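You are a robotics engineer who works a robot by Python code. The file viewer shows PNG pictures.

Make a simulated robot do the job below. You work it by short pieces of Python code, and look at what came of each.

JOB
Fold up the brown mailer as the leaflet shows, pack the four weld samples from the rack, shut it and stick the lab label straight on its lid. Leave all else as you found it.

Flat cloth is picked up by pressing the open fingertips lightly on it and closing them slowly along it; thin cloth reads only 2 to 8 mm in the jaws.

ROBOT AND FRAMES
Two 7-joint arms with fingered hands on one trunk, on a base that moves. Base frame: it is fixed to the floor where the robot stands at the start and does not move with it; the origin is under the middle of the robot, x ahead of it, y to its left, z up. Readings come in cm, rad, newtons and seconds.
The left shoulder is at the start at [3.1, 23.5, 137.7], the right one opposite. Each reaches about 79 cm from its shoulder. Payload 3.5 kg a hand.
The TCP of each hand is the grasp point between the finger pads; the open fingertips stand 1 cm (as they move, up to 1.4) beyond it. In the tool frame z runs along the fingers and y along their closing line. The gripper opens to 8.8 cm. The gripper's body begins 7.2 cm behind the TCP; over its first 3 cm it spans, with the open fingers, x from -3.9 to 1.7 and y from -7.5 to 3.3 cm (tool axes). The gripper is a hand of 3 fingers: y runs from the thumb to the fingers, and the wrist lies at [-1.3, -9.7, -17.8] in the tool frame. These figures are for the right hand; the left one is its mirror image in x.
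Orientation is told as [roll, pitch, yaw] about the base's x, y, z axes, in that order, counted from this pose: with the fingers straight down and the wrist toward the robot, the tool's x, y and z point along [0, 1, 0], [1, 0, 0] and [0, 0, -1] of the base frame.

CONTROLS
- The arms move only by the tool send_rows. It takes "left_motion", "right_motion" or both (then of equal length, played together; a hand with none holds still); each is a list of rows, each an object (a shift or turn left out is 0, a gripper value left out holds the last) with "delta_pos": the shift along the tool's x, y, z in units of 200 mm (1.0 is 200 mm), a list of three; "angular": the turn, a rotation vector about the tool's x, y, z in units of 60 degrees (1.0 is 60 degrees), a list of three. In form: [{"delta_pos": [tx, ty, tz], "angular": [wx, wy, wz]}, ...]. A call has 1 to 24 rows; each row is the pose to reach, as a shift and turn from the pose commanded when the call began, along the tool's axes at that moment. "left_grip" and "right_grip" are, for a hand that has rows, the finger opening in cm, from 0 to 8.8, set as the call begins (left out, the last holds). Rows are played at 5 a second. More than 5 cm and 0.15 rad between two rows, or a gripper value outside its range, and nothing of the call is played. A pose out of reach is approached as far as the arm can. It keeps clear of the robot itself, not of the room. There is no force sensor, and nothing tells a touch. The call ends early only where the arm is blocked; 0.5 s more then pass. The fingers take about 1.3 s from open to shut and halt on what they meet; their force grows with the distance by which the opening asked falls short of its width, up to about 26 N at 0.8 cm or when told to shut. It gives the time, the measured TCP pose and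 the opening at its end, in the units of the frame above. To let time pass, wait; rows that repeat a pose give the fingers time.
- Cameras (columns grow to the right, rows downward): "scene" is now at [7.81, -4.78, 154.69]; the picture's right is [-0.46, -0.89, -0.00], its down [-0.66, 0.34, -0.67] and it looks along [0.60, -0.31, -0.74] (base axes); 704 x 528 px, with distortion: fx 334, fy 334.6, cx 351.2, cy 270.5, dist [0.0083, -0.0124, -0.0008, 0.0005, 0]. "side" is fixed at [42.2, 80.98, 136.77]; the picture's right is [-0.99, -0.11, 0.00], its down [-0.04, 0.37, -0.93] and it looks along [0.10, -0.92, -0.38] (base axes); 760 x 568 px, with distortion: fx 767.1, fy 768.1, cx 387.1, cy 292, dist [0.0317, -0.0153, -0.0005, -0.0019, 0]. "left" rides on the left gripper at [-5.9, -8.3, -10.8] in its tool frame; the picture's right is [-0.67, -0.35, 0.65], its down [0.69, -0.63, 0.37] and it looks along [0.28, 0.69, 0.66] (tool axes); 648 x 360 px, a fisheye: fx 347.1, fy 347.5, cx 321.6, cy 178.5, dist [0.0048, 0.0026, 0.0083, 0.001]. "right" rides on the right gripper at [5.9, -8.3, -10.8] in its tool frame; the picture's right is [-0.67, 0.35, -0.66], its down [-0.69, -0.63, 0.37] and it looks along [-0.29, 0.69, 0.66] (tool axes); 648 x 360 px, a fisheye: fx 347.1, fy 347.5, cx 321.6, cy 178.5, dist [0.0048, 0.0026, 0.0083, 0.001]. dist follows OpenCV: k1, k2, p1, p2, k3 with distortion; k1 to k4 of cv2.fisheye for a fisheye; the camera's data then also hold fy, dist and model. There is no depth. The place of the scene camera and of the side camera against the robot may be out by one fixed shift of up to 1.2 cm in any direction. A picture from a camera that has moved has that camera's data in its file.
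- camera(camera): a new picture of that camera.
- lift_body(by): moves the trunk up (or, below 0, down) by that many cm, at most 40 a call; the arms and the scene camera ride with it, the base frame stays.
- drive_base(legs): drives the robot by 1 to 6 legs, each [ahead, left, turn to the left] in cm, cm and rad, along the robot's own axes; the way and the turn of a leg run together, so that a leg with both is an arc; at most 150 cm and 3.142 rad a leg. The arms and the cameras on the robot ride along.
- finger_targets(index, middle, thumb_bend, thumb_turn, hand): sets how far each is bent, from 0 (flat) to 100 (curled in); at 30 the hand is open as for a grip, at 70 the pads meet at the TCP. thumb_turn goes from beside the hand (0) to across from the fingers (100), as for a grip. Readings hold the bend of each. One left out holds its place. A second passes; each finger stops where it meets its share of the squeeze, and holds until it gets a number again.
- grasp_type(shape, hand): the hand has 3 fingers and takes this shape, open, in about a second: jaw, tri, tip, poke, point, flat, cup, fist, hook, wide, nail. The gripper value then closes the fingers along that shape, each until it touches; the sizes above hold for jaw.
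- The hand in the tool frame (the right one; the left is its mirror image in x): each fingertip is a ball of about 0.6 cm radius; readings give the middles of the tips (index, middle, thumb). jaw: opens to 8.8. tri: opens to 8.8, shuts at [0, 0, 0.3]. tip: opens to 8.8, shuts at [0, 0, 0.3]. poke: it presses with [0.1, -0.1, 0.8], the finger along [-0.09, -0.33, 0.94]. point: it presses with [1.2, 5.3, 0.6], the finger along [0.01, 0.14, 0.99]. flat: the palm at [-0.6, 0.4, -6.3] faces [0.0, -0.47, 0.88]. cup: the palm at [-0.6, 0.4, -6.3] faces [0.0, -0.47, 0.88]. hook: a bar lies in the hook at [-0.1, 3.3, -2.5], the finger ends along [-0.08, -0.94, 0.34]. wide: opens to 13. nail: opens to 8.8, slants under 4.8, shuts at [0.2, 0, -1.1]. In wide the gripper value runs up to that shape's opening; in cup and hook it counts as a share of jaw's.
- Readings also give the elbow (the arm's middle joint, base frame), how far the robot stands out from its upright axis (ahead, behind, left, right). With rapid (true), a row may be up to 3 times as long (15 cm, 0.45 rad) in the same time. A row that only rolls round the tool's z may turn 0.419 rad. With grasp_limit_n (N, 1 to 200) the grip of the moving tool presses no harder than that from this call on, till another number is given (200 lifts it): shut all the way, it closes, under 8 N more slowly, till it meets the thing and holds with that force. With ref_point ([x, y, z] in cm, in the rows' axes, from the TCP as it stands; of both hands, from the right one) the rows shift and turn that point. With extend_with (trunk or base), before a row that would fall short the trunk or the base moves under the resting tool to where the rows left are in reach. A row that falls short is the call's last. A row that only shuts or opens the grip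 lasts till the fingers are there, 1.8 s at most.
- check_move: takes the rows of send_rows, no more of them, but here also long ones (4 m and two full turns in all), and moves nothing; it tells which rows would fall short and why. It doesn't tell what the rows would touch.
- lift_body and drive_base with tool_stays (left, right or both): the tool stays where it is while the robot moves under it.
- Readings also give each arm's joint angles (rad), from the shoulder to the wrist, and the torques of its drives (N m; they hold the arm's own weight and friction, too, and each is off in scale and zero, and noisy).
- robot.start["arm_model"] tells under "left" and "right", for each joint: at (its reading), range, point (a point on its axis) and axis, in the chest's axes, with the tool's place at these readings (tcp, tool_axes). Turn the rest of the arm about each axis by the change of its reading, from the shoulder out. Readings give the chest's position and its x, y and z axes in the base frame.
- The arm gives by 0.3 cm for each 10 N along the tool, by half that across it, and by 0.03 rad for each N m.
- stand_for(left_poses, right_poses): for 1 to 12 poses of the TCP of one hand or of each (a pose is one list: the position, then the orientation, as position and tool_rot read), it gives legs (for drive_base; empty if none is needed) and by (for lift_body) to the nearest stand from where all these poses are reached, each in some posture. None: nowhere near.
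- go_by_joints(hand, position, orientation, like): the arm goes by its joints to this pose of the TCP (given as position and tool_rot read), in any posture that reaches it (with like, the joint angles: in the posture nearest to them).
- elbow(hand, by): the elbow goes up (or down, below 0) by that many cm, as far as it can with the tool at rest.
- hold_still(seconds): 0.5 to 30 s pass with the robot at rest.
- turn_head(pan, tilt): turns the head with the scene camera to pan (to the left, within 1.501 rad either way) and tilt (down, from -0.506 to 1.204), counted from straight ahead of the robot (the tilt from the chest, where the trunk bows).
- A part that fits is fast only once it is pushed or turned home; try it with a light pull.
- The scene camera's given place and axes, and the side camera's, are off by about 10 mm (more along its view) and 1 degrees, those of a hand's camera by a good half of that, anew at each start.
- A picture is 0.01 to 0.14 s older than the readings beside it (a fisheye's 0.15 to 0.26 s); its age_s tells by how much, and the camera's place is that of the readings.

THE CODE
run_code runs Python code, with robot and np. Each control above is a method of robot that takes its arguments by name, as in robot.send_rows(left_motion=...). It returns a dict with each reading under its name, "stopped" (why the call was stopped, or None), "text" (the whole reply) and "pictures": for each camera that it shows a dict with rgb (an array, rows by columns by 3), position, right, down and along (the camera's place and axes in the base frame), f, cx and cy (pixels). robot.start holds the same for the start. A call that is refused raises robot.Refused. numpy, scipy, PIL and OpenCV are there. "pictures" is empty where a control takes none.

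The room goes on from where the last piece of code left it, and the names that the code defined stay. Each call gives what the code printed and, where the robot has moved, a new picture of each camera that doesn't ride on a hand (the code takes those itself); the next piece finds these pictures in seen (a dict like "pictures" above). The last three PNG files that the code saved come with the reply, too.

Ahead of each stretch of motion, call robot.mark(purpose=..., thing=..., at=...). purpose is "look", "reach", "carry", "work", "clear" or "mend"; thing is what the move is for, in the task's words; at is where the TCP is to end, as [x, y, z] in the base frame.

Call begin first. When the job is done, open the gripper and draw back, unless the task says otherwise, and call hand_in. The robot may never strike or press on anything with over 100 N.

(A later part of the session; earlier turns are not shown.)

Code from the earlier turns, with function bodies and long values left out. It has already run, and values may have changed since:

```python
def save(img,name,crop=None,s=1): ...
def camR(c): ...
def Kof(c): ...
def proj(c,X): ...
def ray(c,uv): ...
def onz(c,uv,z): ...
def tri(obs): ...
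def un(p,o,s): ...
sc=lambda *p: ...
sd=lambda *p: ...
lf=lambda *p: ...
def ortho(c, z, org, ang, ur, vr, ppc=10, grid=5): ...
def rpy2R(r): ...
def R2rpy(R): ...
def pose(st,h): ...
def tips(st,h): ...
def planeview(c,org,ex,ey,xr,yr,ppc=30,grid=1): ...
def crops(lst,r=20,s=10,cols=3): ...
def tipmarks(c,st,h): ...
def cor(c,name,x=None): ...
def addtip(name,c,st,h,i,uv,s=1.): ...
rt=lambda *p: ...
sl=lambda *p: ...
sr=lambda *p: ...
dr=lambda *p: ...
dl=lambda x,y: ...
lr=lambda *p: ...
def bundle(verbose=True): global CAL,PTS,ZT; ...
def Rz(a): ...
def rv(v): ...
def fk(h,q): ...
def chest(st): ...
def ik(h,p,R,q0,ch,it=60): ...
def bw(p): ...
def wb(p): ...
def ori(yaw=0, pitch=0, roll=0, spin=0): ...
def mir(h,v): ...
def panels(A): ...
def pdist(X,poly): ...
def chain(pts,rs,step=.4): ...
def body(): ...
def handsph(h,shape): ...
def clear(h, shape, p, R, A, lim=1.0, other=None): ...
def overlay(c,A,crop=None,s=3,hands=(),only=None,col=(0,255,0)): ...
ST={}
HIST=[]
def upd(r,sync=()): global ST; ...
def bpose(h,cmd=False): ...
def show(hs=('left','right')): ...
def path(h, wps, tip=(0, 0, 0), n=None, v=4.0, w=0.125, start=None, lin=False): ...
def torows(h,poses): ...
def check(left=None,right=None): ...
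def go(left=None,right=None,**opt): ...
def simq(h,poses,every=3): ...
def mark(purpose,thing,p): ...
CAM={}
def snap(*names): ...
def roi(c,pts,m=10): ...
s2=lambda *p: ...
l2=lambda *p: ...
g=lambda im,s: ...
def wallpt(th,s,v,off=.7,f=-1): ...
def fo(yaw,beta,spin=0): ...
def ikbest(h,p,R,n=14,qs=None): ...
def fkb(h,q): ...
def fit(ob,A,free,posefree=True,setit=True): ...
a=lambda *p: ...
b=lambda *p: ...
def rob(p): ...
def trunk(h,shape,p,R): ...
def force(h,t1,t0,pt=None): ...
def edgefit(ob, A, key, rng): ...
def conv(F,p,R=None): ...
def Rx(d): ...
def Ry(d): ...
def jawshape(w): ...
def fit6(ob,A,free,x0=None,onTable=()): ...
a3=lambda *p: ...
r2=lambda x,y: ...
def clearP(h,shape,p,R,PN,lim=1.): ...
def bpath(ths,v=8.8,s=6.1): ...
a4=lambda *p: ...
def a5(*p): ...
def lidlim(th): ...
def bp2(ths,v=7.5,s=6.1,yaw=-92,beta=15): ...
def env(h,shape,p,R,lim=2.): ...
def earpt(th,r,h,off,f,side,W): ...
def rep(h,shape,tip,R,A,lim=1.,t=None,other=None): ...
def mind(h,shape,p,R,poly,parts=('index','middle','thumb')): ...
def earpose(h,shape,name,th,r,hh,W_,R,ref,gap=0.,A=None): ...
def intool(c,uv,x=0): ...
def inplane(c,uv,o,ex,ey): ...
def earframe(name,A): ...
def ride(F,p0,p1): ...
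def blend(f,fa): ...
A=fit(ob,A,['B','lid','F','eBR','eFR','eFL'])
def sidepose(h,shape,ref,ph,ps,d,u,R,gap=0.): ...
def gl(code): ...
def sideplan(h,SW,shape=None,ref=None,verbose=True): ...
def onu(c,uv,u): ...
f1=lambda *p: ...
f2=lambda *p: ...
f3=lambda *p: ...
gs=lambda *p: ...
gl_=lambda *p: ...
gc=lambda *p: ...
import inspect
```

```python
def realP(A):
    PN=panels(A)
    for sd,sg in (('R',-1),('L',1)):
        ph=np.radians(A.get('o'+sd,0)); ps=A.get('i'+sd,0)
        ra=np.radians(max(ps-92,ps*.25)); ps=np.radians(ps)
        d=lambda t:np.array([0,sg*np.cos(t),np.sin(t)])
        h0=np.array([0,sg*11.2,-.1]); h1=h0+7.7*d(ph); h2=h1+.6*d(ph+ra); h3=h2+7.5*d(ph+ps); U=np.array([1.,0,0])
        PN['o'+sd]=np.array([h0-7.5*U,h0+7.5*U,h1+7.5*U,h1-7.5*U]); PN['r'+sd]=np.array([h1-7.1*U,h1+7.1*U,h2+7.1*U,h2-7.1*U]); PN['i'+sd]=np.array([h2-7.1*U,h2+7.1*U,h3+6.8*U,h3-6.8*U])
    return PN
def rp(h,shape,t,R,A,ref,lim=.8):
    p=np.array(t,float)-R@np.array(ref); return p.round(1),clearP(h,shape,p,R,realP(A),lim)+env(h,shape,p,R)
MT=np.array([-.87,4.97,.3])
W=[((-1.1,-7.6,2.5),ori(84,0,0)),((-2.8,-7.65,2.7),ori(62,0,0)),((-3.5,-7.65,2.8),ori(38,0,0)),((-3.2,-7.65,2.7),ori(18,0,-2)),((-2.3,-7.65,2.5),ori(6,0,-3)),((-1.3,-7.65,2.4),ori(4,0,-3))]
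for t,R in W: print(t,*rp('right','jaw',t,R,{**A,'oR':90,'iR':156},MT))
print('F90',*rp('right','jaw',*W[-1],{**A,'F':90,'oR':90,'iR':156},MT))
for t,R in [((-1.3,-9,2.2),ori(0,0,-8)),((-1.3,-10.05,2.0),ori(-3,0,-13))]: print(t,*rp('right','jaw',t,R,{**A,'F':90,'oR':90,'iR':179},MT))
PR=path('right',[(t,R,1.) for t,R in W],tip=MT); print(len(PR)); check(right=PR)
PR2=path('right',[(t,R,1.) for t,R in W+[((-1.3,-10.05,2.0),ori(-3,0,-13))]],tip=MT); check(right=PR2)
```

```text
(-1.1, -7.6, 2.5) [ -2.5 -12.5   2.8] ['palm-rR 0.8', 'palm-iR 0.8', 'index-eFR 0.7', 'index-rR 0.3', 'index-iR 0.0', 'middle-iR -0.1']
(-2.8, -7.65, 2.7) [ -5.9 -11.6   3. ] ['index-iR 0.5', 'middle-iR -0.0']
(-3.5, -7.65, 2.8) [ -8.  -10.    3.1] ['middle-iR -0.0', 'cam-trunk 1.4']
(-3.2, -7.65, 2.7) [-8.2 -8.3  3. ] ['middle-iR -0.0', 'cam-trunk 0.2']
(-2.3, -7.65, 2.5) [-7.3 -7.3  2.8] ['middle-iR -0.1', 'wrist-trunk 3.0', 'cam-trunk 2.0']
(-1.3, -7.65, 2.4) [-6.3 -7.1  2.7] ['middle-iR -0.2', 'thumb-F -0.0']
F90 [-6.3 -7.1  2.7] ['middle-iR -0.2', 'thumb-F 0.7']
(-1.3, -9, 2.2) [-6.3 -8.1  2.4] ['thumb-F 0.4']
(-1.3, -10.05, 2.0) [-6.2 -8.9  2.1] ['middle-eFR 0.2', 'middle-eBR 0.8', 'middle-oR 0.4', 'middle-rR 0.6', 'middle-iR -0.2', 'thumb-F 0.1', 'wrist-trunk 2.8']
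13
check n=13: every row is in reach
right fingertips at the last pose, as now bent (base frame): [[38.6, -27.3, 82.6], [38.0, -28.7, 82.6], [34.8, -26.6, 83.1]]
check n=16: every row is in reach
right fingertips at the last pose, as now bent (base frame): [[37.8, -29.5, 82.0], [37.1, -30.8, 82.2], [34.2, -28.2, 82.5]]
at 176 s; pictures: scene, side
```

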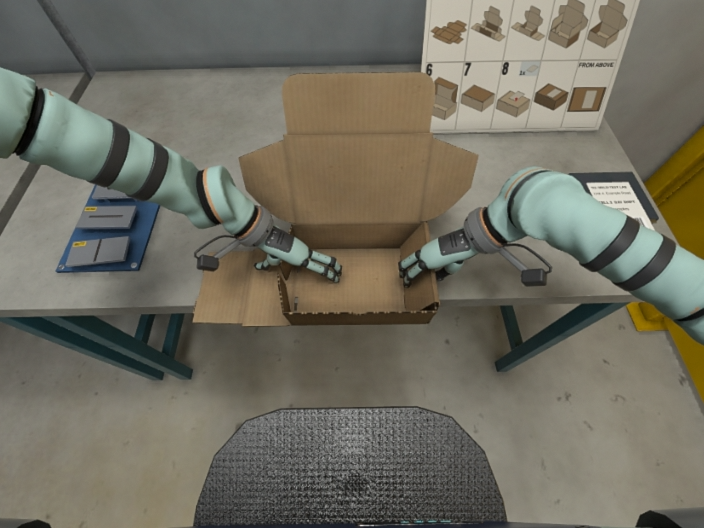

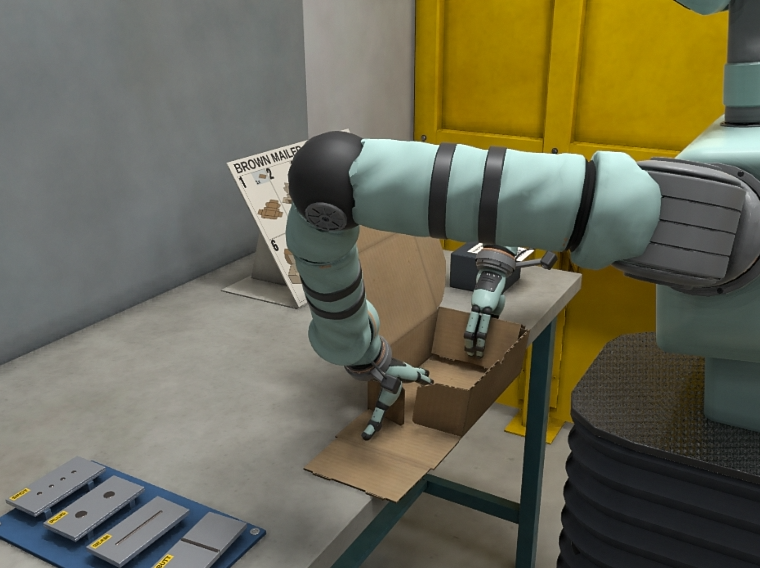

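```python
W=[((-.8,-7.6,2.5),ori(84,0,0)),((-1.8,-7.55,2.9),ori(62,2,0)),((-2.3,-7.55,3.1),ori(38,4,0)),((-2.3,-7.55,3.0),ori(18,6,-2)),((-2.0,-7.5,2.6),ori(6,6,-3)),((-1.0,-7.5,2.4),ori(4,6,-3))]
PR=path('right',[(t,R,1.) for t,R in W],tip=MT); print(len(PR))
for p,R in PR: print(p.round(1),clearP('right','jaw',p,R,realP({**A,'oR':90,'iR':155}),1.2),env('right','jaw',p,R,3.))
for F_ in (86,88,90,92): print(F_,*rp('right','jaw',*W[-1],{**A,'F':F_,'oR':90,'iR':156},MT))
check(right=PR)
```

```text
13
[ -2.3 -12.4   2.8] ['palm-oR 1.2', 'palm-rR 0.8', 'palm-iR 0.8', 'index-eFR 0.8', 'index-oR 0.9', 'index-rR 0.3', 'index-iR -0.0', 'middle-rR 0.8', 'middle-iR -0.2'] []
[ -3.3 -12.2   3. ] ['palm-rR 1.0', 'palm-iR 1.0', 'index-eFR 1.1', 'index-rR 0.7', 'index-iR 0.2', 'middle-rR 1.0', 'middle-iR -0.1'] []
[ -4.2 -11.9   3.2] ['palm-rR 1.2', 'palm-iR 1.2', 'index-rR 1.1', 'index-iR 0.4', 'middle-rR 1.1', 'middle-iR -0.0'] []
[ -4.9 -11.5   3.4] ['index-iR 0.6', 'middle-iR 0.0'] []
[ -5.6 -11.1   3.5] ['index-iR 0.8', 'middle-iR 0.1'] []
[ -6.1 -10.6   3.6] ['index-iR 0.9', 'middle-iR 0.1', 'thumb-F 1.0', 'thumb-eFR 1.1', 'thumb-oR 1.1'] []
[ -6.6 -10.1   3.7] ['index-iR 1.1', 'middle-iR 0.1', 'thumb-F 0.6', 'thumb-eFR 0.7', 'thumb-oR 1.1'] []
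[-6.9 -9.6  3.8] ['index-iR 1.2', 'middle-iR 0.1', 'thumb-F 0.5', 'thumb-eFR 0.6'] ['cam-trunk 2.9']
[-7.1 -9.   3.8] ['middle-iR 0.1', 'thumb-F 0.9', 'thumb-eFR 1.1'] ['cam-trunk 2.6']
[-7.2 -8.4  3.8] ['middle-iR 0.1', 'thumb-F 1.1'] ['cam-trunk 2.8']
[-7.2 -7.8  3.6] ['middle-iR 0.0', 'thumb-F 1.0'] []
[-7.  -7.1  3.4] ['index-iR 1.2', 'middle-iR -0.1', 'thumb-F 0.6'] []
[-6.  -7.   3.2] ['index-iR 1.1', 'middle-iR -0.1', 'thumb-F -0.3'] []
86 [-6.  -7.   3.2] ['middle-iR -0.0', 'thumb-F 0.0']
88 [-6.  -7.   3.2] ['middle-iR -0.0', 'thumb-F 0.2']
90 [-6.  -7.   3.2] ['middle-iR -0.0', 'thumb-F 0.4']
92 [-6.  -7.   3.2] ['middle-iR -0.0', 'thumb-F 0.6']
check n=13: every row is in reach
right fingertips at the last pose, as now bent (base frame): [[38.9, -27.3, 82.8], [38.3, -28.7, 82.8], [35.2, -26.6, 83.6]]
at 176 s; pictures: scene, side
```

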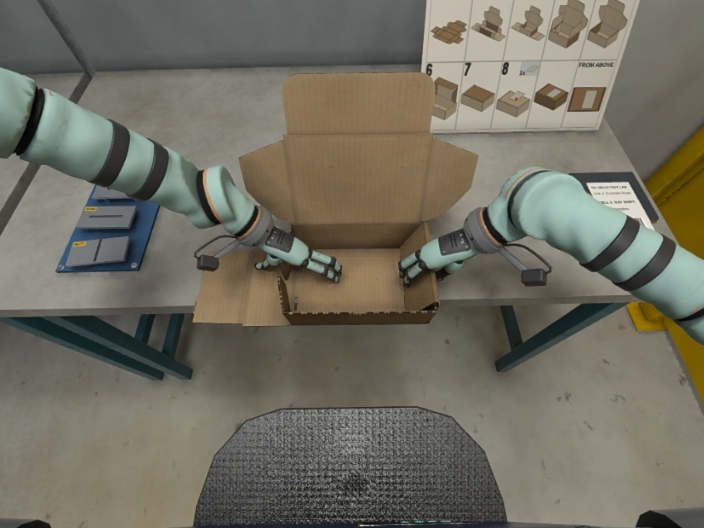

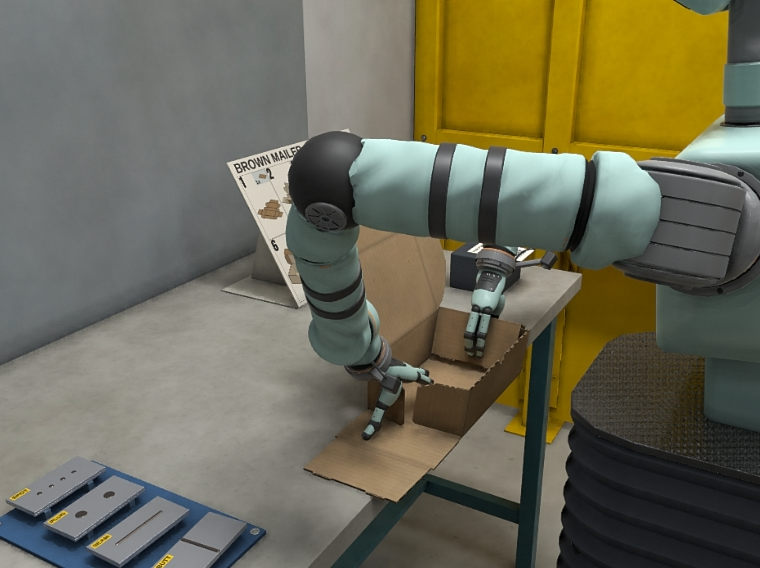

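```python
W[-1]=((-.75,-7.5,2.4),ori(4,6,-3))
PR=path('right',[(t,R,1.) for t,R in W],tip=MT)
mark('mend','brown mailer: front wall upright so the inner wall can close',PR[-1][0])
go(right=PR,right_grip=8.8)
show(); snap('scene','left','right')
save(CAM['scene']['rgb'],'a.png',(230,150,500,340),4.5)
im=np.vstack([CAM['left']['rgb'],CAM['right']['rgb']]); save(im,'b.png',None,1.8)
```

```text
left wide tcp [ 2.21 10.79 -0.78] err [-0.14 -0.22  0.67] 0.013 w 13.0 bend [13.0, 15.0, 0.0, 100.0]
   tips [[0.45, 3.91, 0.53], [1.87, 3.62, 0.39], [3.44, 17.76, 0.36]] tool [[-0.52, 7.09, -1.24], [0.93, 7.13, -1.09], [-0.01, -7.07, -1.22]] 
   q [1.731, 0.745, -2.255, 1.688, -0.133, 0.391, 1.136] elbow [-4.32 34.69 40.41]
right jaw tcp [-5.66 -6.81  3.33] err [0.05 0.15 0.16] 0.003 w 8.68 bend [31.0, 31.0, 30.0, 97.0]
   tips [[-0.96, -6.04, 2.53], [-0.82, -7.36, 2.49], [-10.69, -7.14, 3.68]] tool [[0.46, 4.8, 0.27], [-0.86, 4.86, 0.37], [0.03, -5.05, 0.19]] 
   q [0.379, 0.375, -0.775, 2.321, 0.935, -2.426, 1.785] elbow [-24.21 -30.42   8.51]
at 179 s; pictures: scene, side, a.png, b.png
```

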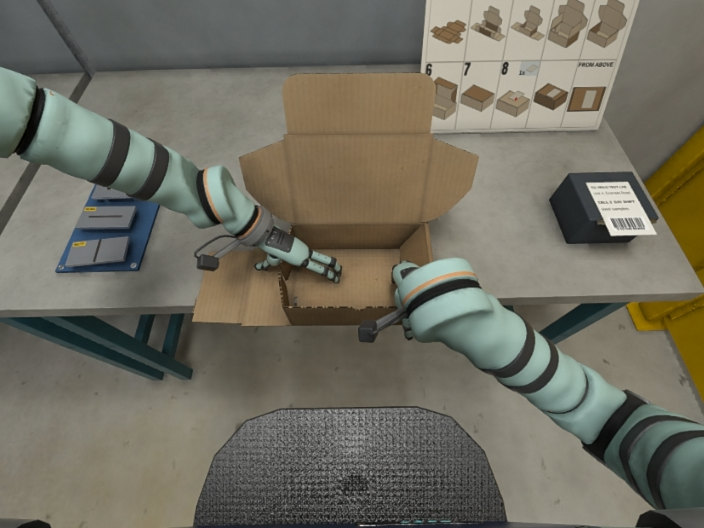

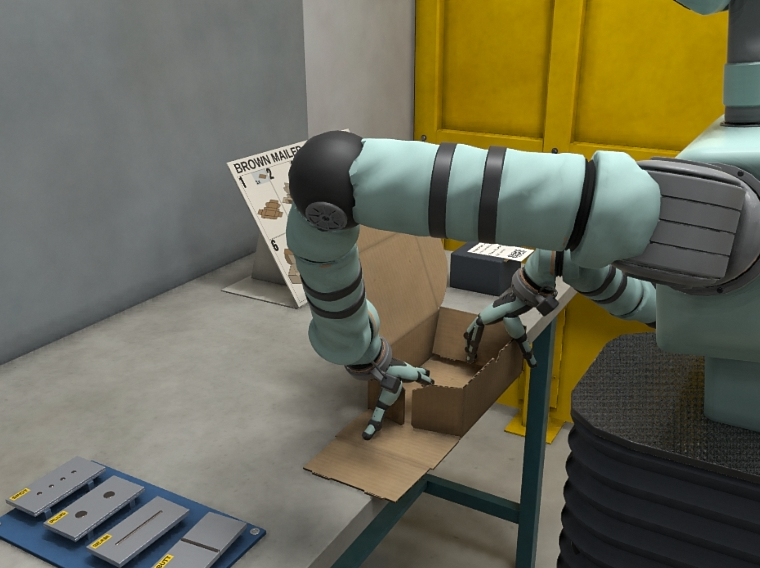

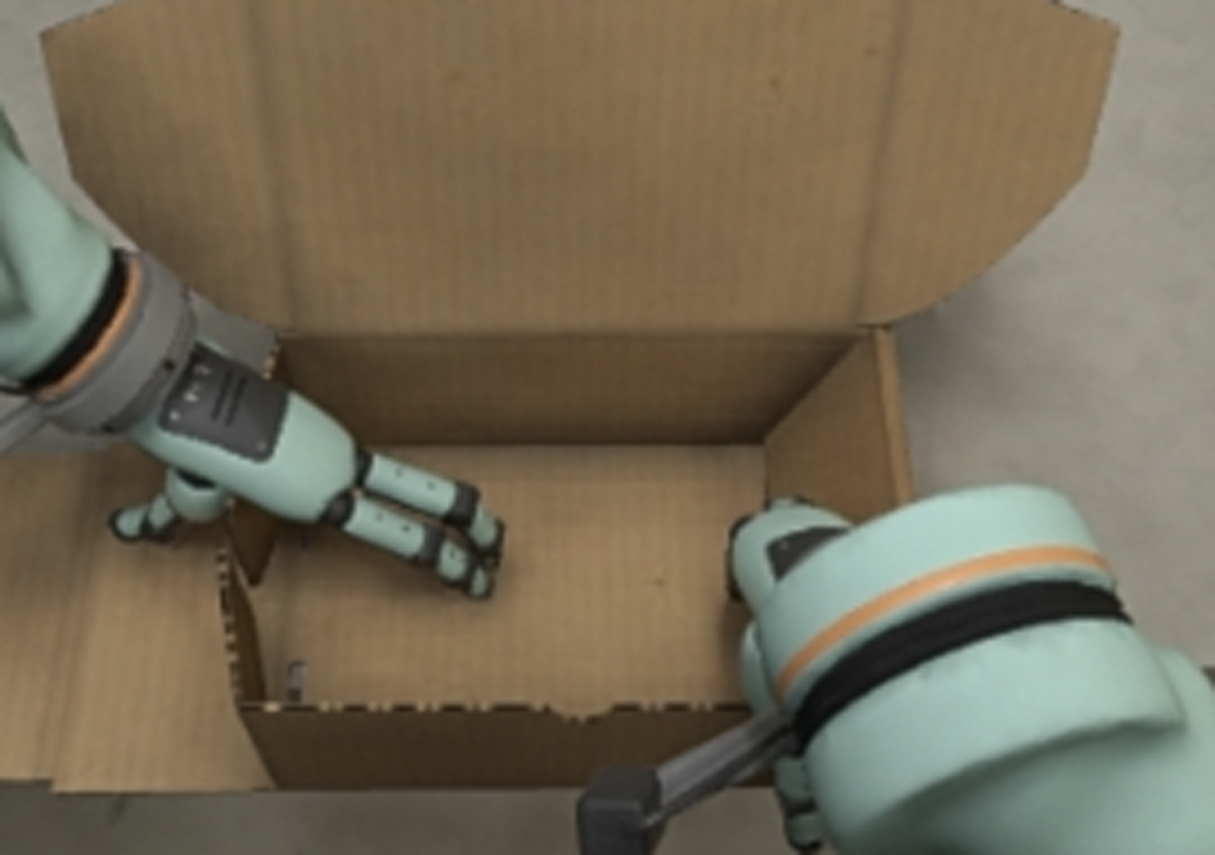

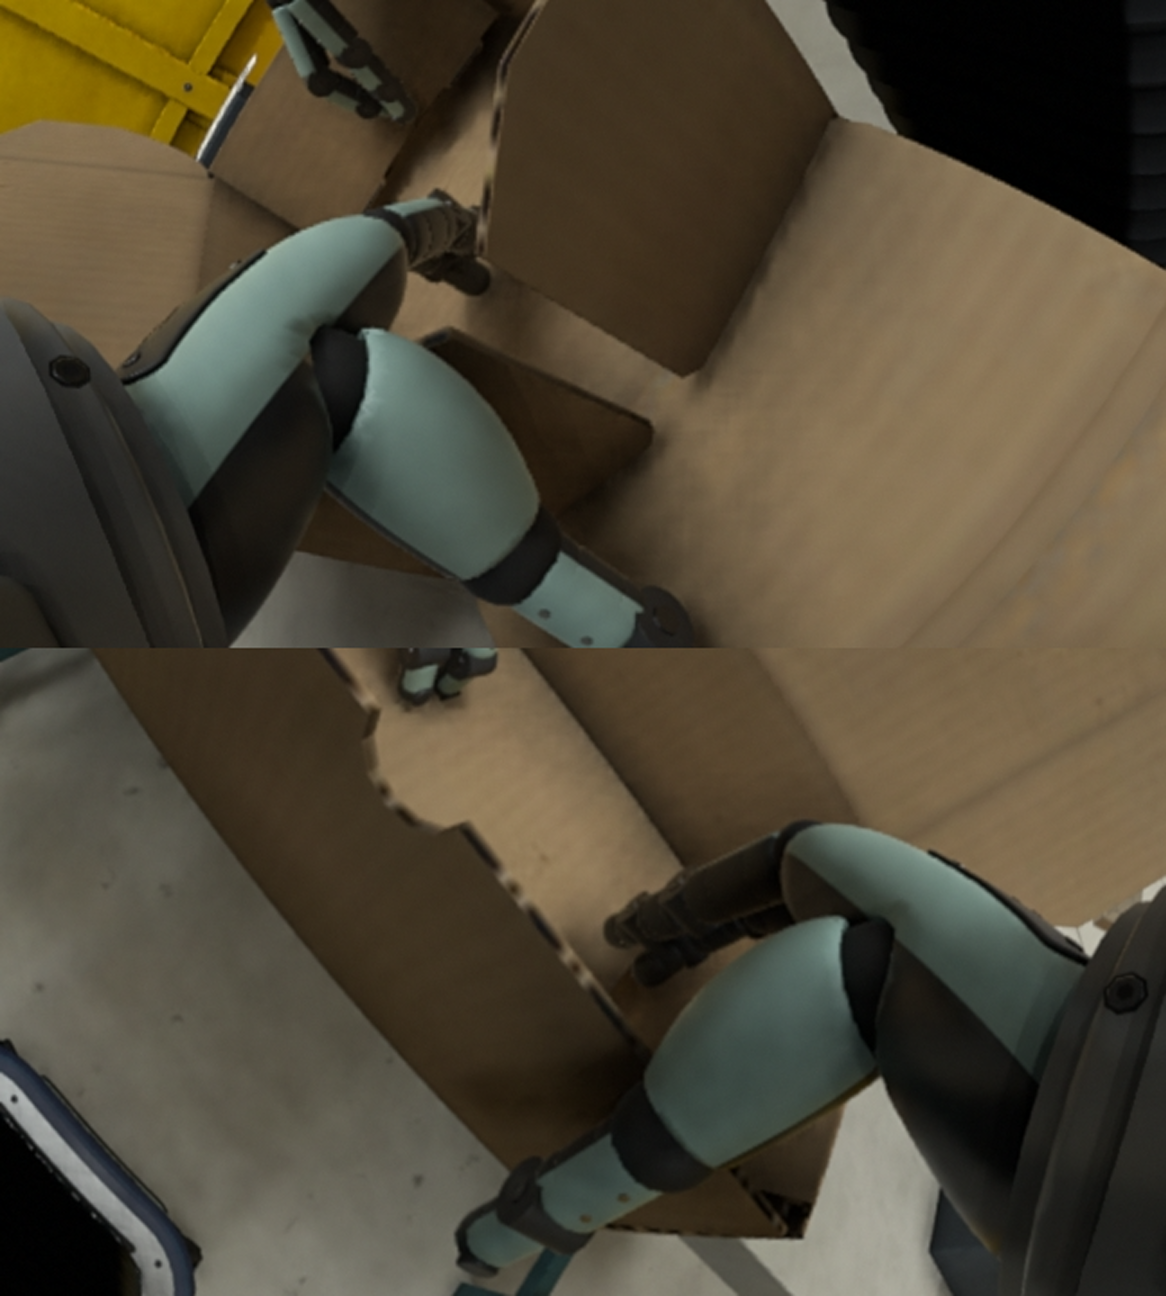

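```python
c=CAM['scene']; s45=lambda p:un(p,(230,150),4.5)
ob=[(c,'F',2,s45((238,705))),(c,'F',1,s45((273,787))),(c,'lid',0,s45((865,326))),(c,'dL',5,s45((42,35))),(c,'dR',5,s45((1119,29)))]
A2=fit(ob,A,['F','lid'],setit=False)
save(overlay(c,{**A,'F':90},(230,150,500,340),4.5) if False else c['rgb'],'a.png',(260,200,460,340),6)
W2=[((-.75,-8.3,2.3),ori(2,6,-6)),((-.8,-9.3,2.1),ori(-1,6,-10)),((-.85,-10.2,2.0),ori(-4,6,-13))]
print('now',clearP('right','jaw',*bpose('right'),realP({**A,'F':90,'oR':90,'iR':156}),1.2))
for (t,R),ps in zip(W2,(163,172,180)): print(t,*rp('right','jaw',t,R,{**A,'F':90,'oR':90,'iR':ps},MT))
```

```text
shift [0.2  0.25 0.  ] turn -0.81 {'F': 89.1, 'lid': -20.8} res [0.2 1.2 2.2 0.2 0.2]
now ['middle-iR 0.2', 'thumb-F 0.3']
(-0.75, -8.3, 2.3) [-5.7 -7.6  3. ] ['middle-iR -0.1', 'thumb-F 0.1']
(-0.8, -9.3, 2.1) [-5.7 -8.3  2.8] ['middle-iR -0.2', 'thumb-F -0.1']
(-0.85, -10.2, 2.0) [-5.7 -8.9  2.6] ['middle-eFR 0.1', 'middle-eBR 0.3', 'middle-oR 0.3', 'middle-rR 0.4', 'middle-iR -0.3', 'thumb-F -0.4']
at 179 s; pictures: a.png
```

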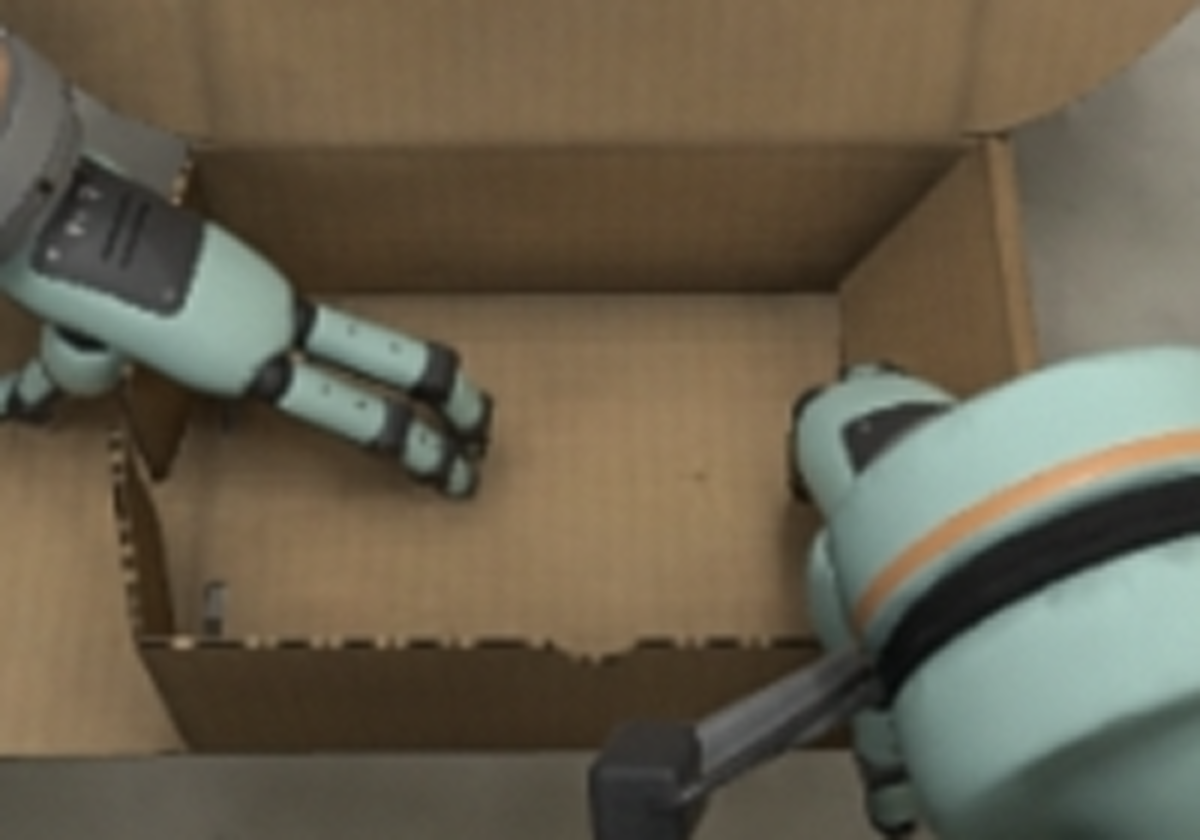

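```python
A['F']=89.5
PF=realP({**A,'F':90})['F']
def keepF(t,R,g=.3):
    t=np.array(t,float)
    for i in range(10): t[0]+=mind('right','jaw',t-R@MT,R,PF,('thumb',))-g
    return t
W2=[(keepF(t,R),R,.6) for t,R in [((-.75,-8.3,2.3),ori(2,6,-6)),((-.8,-9.3,2.1),ori(-1,6,-10)),((-.85,-10.15,2.0),ori(-4,6,-13))]]
print([w[0].round(2) for w in W2])
PR=path('right',W2,tip=MT); print(len(PR))
t0=ST['right_joint torques']
mark('work','brown mailer: right inner wall',PR[-1][0])
r=go(right=PR)
show(); print(force('right',ST['right_joint torques'],t0)); print(ST.get('text','')[:200]); snap('scene','left','right')
save(CAM['scene']['rgb'],'a.png',(230,150,500,340),4.5)
im=np.vstack([CAM['left']['rgb'],CAM['right']['rgb']]); save(im,'b.png',None,1.8)
```

```text
[array([-1. , -8.3,  2.3]), array([-1.38, -9.3 ,  2.1 ]), array([ -1.74, -10.15,   2.  ])]
5
left wide tcp [ 2.23 10.8  -0.79] err [-0.12 -0.22  0.66] 0.014 w 13.0 bend [13.0, 15.0, 0.0, 100.0]
   tips [[0.48, 3.92, 0.52], [1.9, 3.63, 0.39], [3.48, 17.81, 0.5]] tool [[-0.52, 7.09, -1.24], [0.93, 7.13, -1.09], [0.02, -7.11, -1.37]] 
   q [1.731, 0.745, -2.255, 1.689, -0.133, 0.387, 1.138] elbow [-4.38 34.69 39.93]
right jaw tcp [-6.51 -8.67  2.7 ] err [0.08 0.22 0.08] 0.006 w 8.68 bend [31.0, 29.0, 30.0, 97.0]
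   tips [[-1.76, -8.59, 1.85], [-1.45, -9.91, 2.09], [-11.54, -8.36, 3.02]] tool [[0.46, 4.8, 0.27], [-0.86, 5.16, 0.28], [0.03, -5.05, 0.19]] 
   q [0.286, 0.22, -0.77, 2.278, 0.866, -2.744, 1.868] elbow [-26.8  -26.49   6.99]
[ 1.68 -1.11  0.18]
clock: 180.4
left_position: [49.85, -13.66, 79.53]
left_tool_rot: [0.009, -0.011, -2.156]
left_gripper_width: 13.0
left_shape: wide
left_bend: [13.0, 15.0, 0.0, 100.0]
left_fingertips: [[-0.52, 7.09,
at 180 s; pictures: scene, side, a.png, b.png
```

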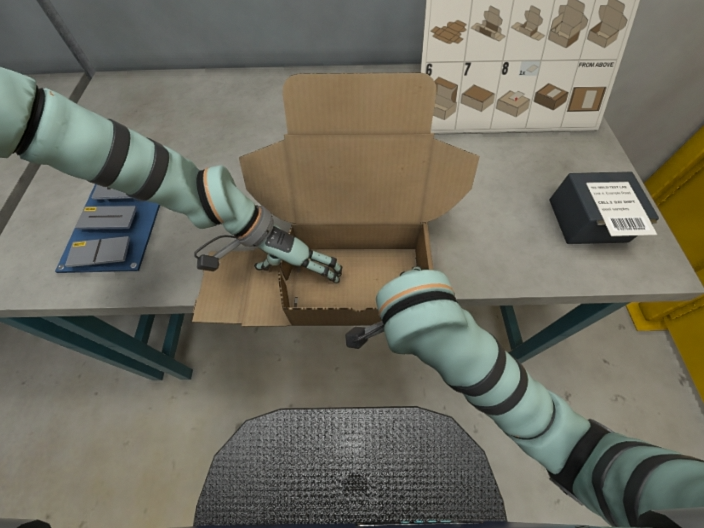

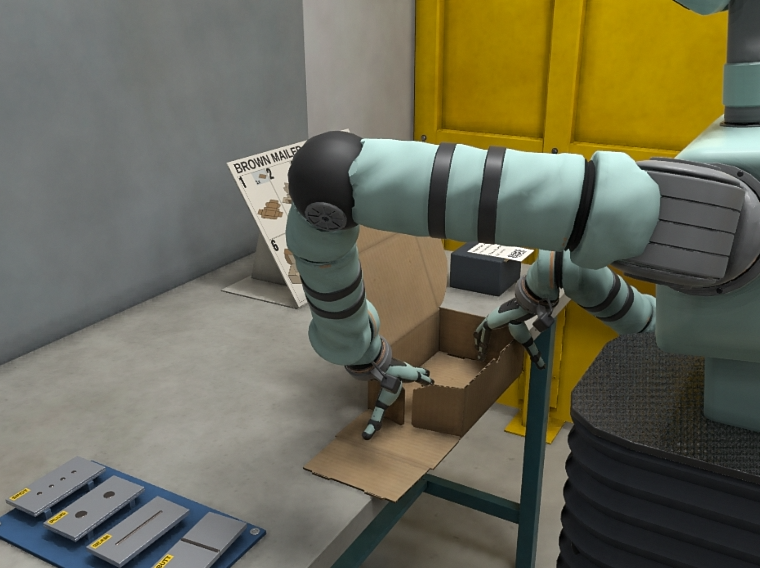

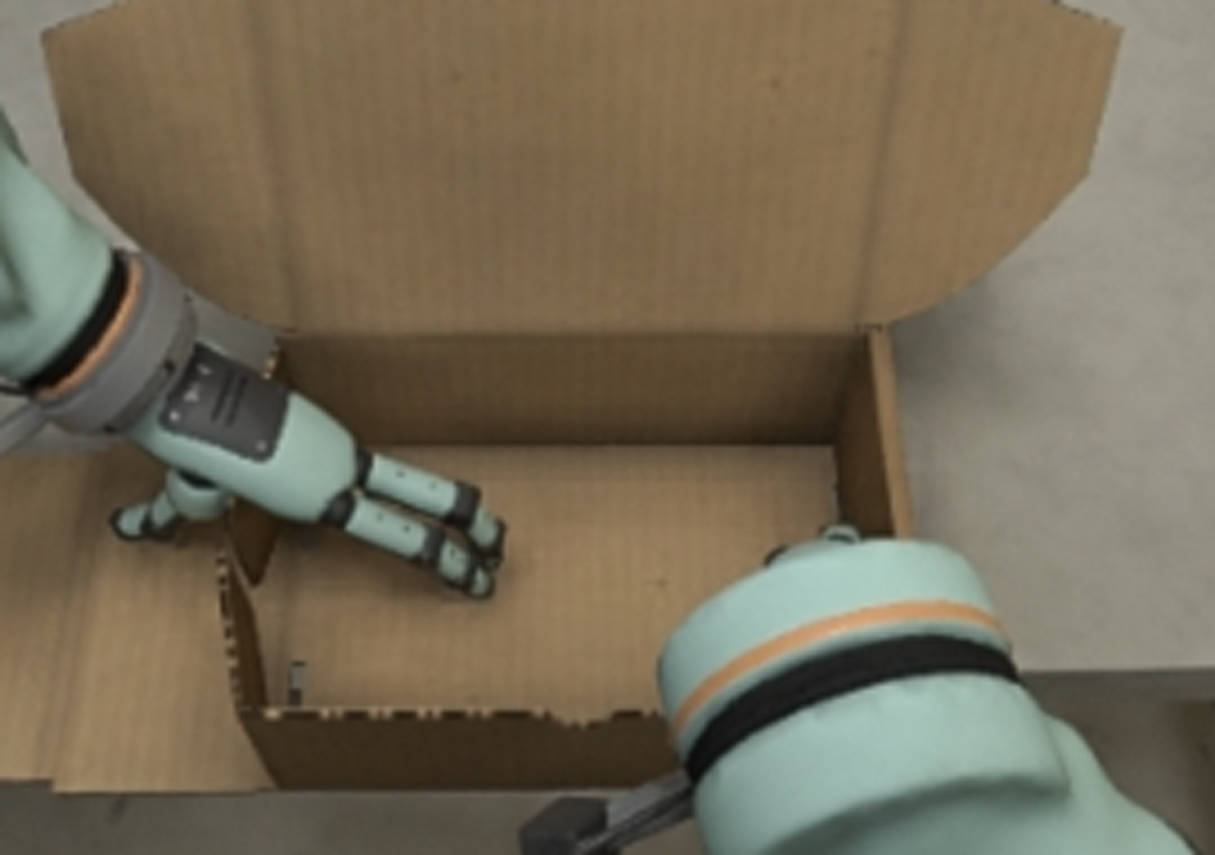

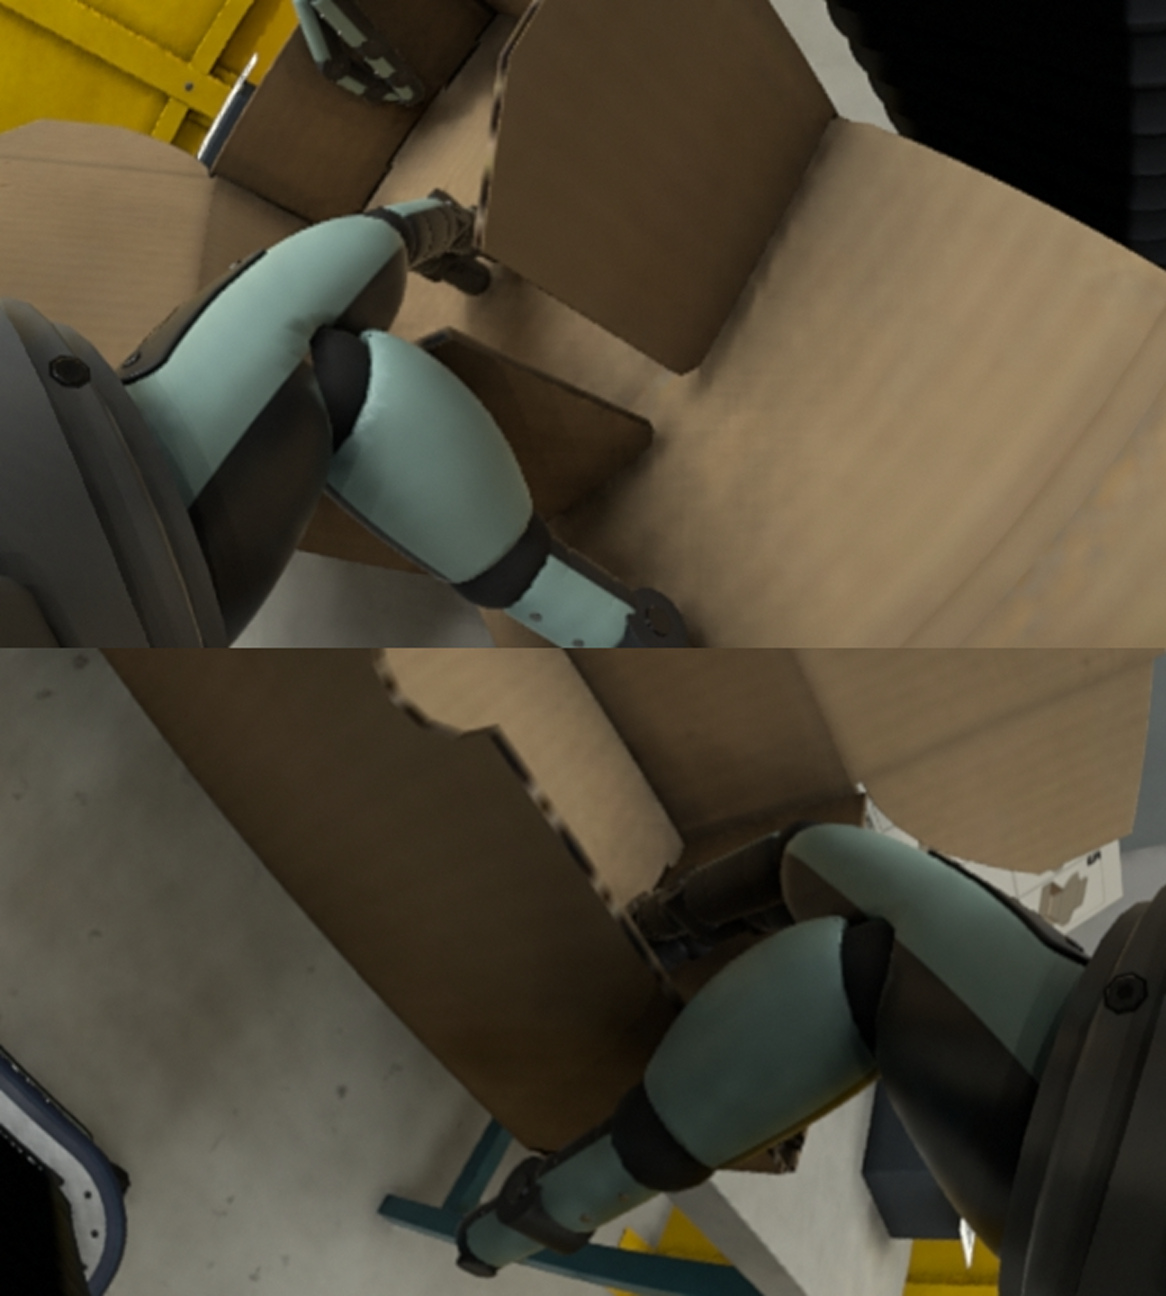

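```python
print(ST['text'][-700:]); print([k for k in ST.keys()])
save(CAM['left']['rgb'],'a.png',(100,0,300,140),6.5)
save(CAM['scene']['rgb'],'b.png',(390,210,450,290),12)
save(CAM['right']['rgb'],'c.png',(320,50,500,200),6)
```

```text
0.225, 0.102, -0.475]
right_gripper_width: 8.68
right_shape: jaw
right_bend: [31.0, 29.0, 30.0, 97.0]
right_fingertips: [[0.46, 4.8, 0.27], [-0.86, 5.16, 0.28], [0.03, -5.05, 0.19]]
right_joint angles: [0.286, 0.22, -0.77, 2.278, 0.866, -2.744, 1.868]
right_joint torques: [4.04, -0.41, 1.32, 3.35, -0.36, -0.38, 0.05]
right_elbow: [8.36, -36.28, 87.31]
right joints allow a turn about the tool's z of: [0.524, -5.934]
trunk travel left (down, up): [-24.2, 21.3]
robot x, y, heading: [7.91, -5.54, -0.405]
stands out: [49.8, 24.2, 40.3, 35.6]
chest position: [8.65, -5.64, 116.62]
chest axes: [[0.9126, -0.3904, -0.1216], [0.3933, 0.9194, 0.0], [0.1118, -0.0478, 0.9926]]
head pan, tilt: [0.0, 0.951]
['stopped', 'text', 'clock', 'left_position', 'left_tool_rot', 'left_gripper_width', 'left_shape', 'left_bend', 'left_fingertips', 'left_joint angles', 'left_joint torques', 'left_elbow', 'right_position', 'right_tool_rot', 'right_gripper_width', 'right_shape', 'right_bend', 'right_fingertips', 'right_joint angles', 'right_joint torques', 'right_elbow', 'trunk travel left (down, up)', 'robot x, y, heading', 'stands out', 'chest position', 'chest axes', 'head pan, tilt', 'arm_model', 'taken', "left joints allow a turn about the tool's z of", "right joints allow a turn about the tool's z of"]
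at 180 s; pictures: a.png, b.png, c.png
```

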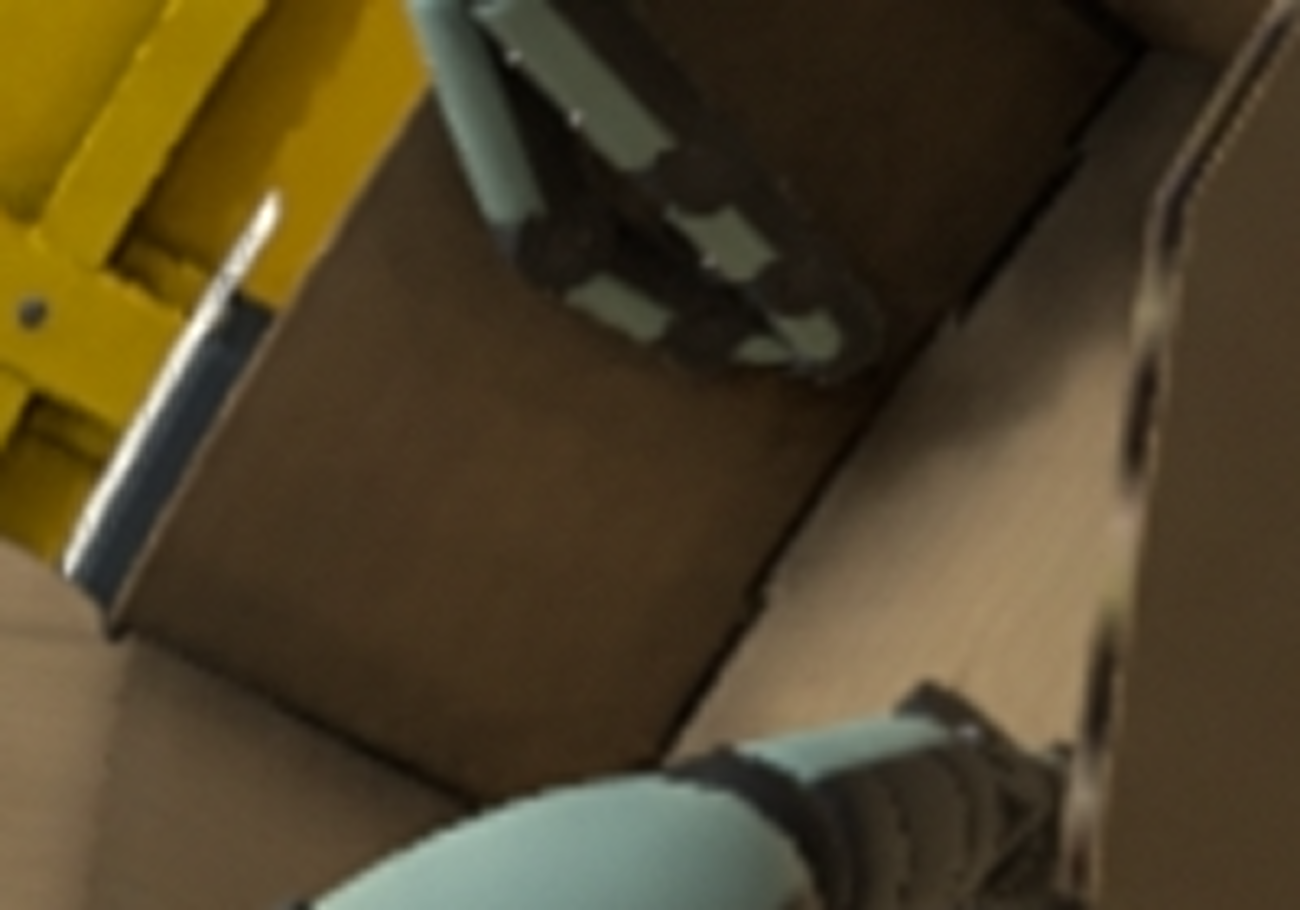

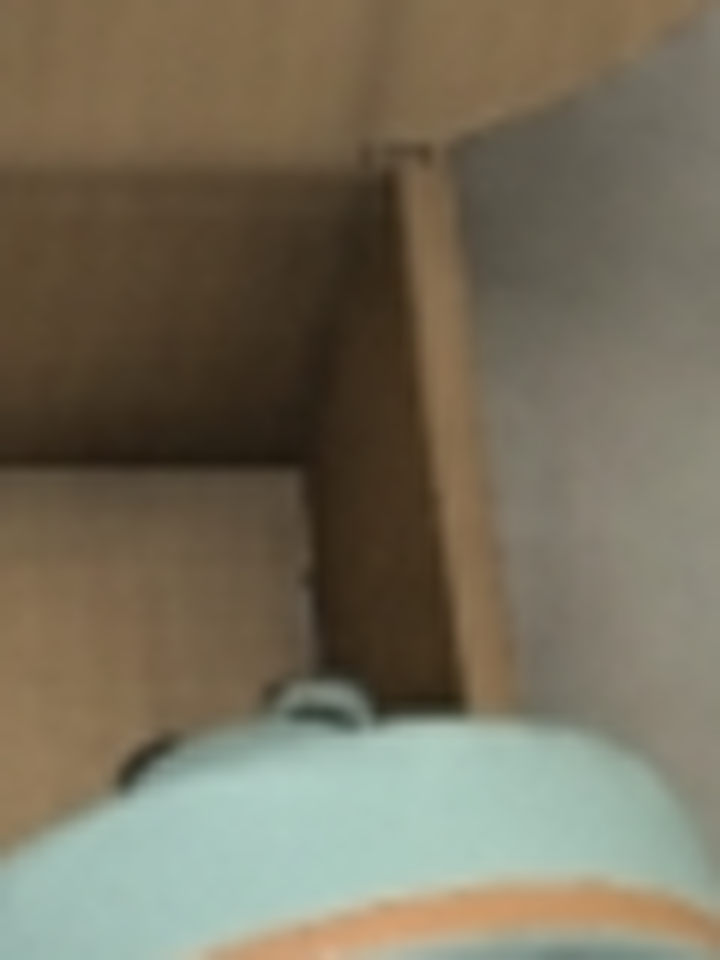

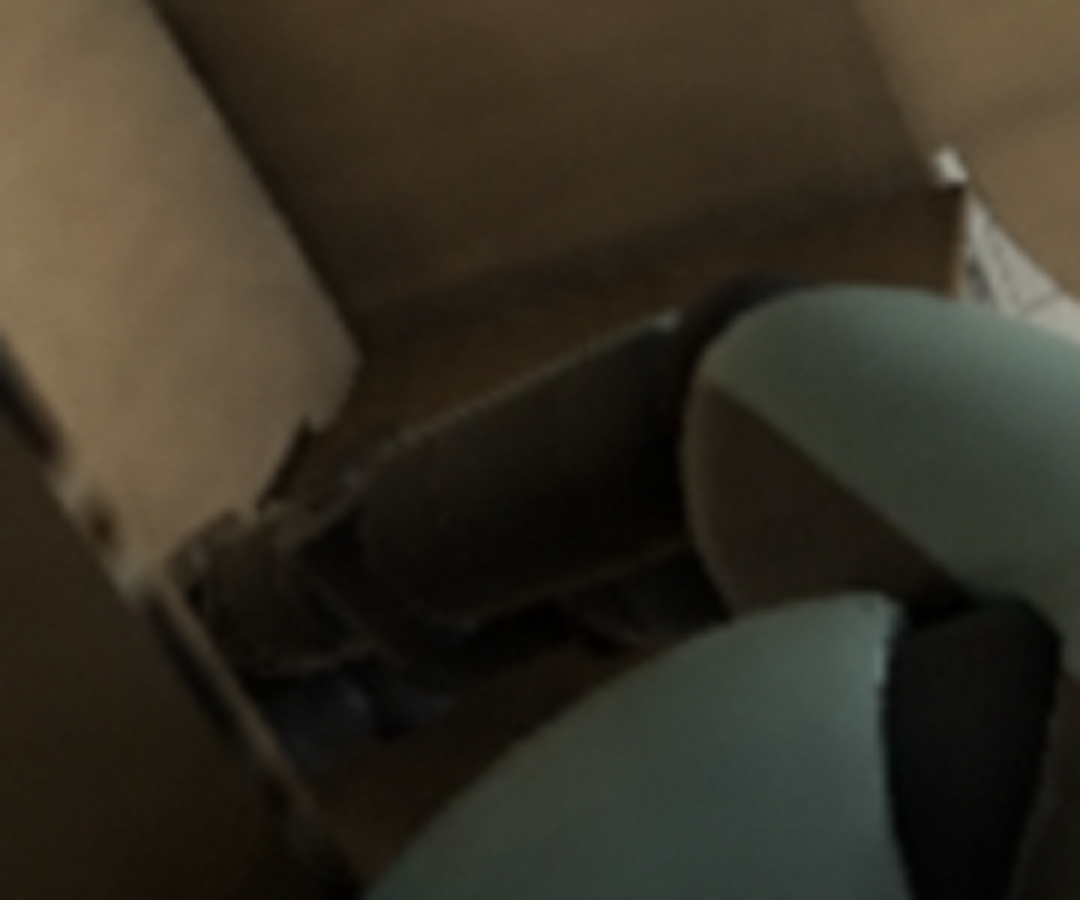

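```python
A.update(F=88,oR=90,iR=180)
PN=realP(A)
def nearwall(u,z,R,g=.1,shape='jaw'):
    t=np.array([u,-7.,z])
    for i in range(20): t[1]-=min(mind('right',shape,t-R@MT,R,PN[k],('index','middle','palm')) for k in('iR','rR'))-g
    return t
W=[]
for u,z,R in [(-2.2,2.4,ori(8,6,-12)),(-2.7,3.0,ori(26,7,-9)),(-2.4,3.2,ori(45,8,-5)),(-1.0,3.0,ori(62,8,-2))]:
    W.append((nearwall(u,z,R),R,1.2))
print([w[0].round(1) for w in W])
P1=path('right',W,tip=MT)
for p,R in P1: print(p.round(1),clearP('right','jaw',p,R,PN,.8),env('right','jaw',p,R,3.))
P2=path('right',[((-.5,-11.2,2.4),ori(80,3,0),1.5),((1.0,-10.9,1.7),ori(90,0,0),1.2),((1.0,-10.9,.95),ori(90,0,0),.4)],start=P1[-1])
for i,(p,R) in enumerate(P2):
    sh=jawshape(round(max(.9,8.8-6.8*.2*(i+1)-1),1)); print(p.round(1),sh,clearP('right',sh,p,R,PN,.5),env('right',sh,p,R,3.))
check(right=P1+P2)
```

```text
[array([-2.2, -9.8,  2.4]), array([-2.7, -9.8,  3. ]), array([-2.4, -9.8,  3.2]), array([-1. , -9.7,  3. ])]
[-7.  -9.2  2.8] ['middle-eFR 0.4', 'middle-oR 0.6', 'middle-rR 0.6', 'middle-iR 0.0', 'thumb-F 0.7'] []
[-7.3 -9.7  3.1] ['middle-eFR 0.5', 'middle-oR 0.7', 'middle-rR 0.6', 'middle-iR 0.1'] ['cam-trunk 2.6']
[ -7.5 -10.3   3.4] ['middle-eFR 0.5', 'middle-oR 0.7', 'middle-rR 0.5', 'middle-iR 0.1'] ['cam-trunk 1.9']
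[ -7.6 -10.8   3.7] ['middle-eFR 0.5', 'middle-oR 0.7', 'middle-rR 0.5', 'middle-iR 0.1'] ['cam-trunk 1.5']
[ -7.4 -11.4   3.8] ['middle-eFR 0.5', 'middle-oR 0.7', 'middle-rR 0.4', 'middle-iR 0.1'] ['cam-trunk 1.8']
[ -7.1 -11.9   4. ] ['middle-eFR 0.5', 'middle-oR 0.7', 'middle-rR 0.4', 'middle-iR 0.1'] ['cam-trunk 2.7']
[ -6.7 -12.4   4.1] ['middle-eFR 0.5', 'middle-oR 0.7', 'middle-rR 0.3', 'middle-iR 0.1'] []
[ -6.1 -12.9   4.1] ['index-rR 0.6', 'index-iR 0.6', 'middle-eFR 0.5', 'middle-oR 0.7', 'middle-rR 0.3', 'middle-iR 0.1'] []
[ -5.2 -13.3   4.1] ['index-eFR 0.8', 'index-rR 0.3', 'index-iR 0.3', 'middle-eFR 0.6', 'middle-oR 0.8', 'middle-rR 0.3', 'middle-iR 0.2'] []
[ -4.1 -13.6   4. ] ['index-eFR 0.5', 'index-oR 0.7', 'index-rR 0.1', 'index-iR 0.1', 'middle-eFR 0.6', 'middle-oR 0.8', 'middle-rR 0.2', 'middle-iR 0.2'] []
[ -2.9 -12.6   3.5] jaw6.4 ['middle-iR 0.4'] []
[ -1.9 -11.8   3. ] jaw5.1 [] []
[ -0.8 -11.3   2.6] jaw3.7 [] []
[  0.3 -11.    2.1] jaw2.4 [] []
[  1.  -10.9   1.7] jaw1 ['index-eBR 0.5', 'index-iR 0.1', 'middle-eBR 0.5', 'middle-iR 0.1', 'thumb-eBR 0.4', 'thumb-oR 0.2'] []
[  1.  -10.9   1.3] jaw0.9 ['palm-oR 0.5', 'palm-rR 0.2', 'palm-iR 0.2', 'index-base 0.4', 'index-eBR 0.4', 'index-iR 0.0', 'middle-base 0.4', 'middle-eBR 0.4', 'middle-iR 0.0', 'thumb-eBR 0.3', 'thumb-oR 0.1'] []
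[  1.  -10.9   0.9] jaw0.9 ['palm-oR 0.2', 'palm-rR -0.1', 'palm-iR -0.1', 'index-base 0.1', 'index-eBR 0.4', 'index-iR 0.0', 'middle-base 0.0', 'middle-eBR 0.4', 'middle-iR 0.0', 'thumb-base 0.4', 'thumb-eBR 0.3', 'thumb-oR 0.1'] []
check n=17: every row is in reach
right fingertips at the last pose, as now bent (base frame): [[41.7, -28.5, 81.1], [43.0, -28.7, 81.1], [38.2, -37.6, 81.3]]
at 180 s; pictures: scene, side
```

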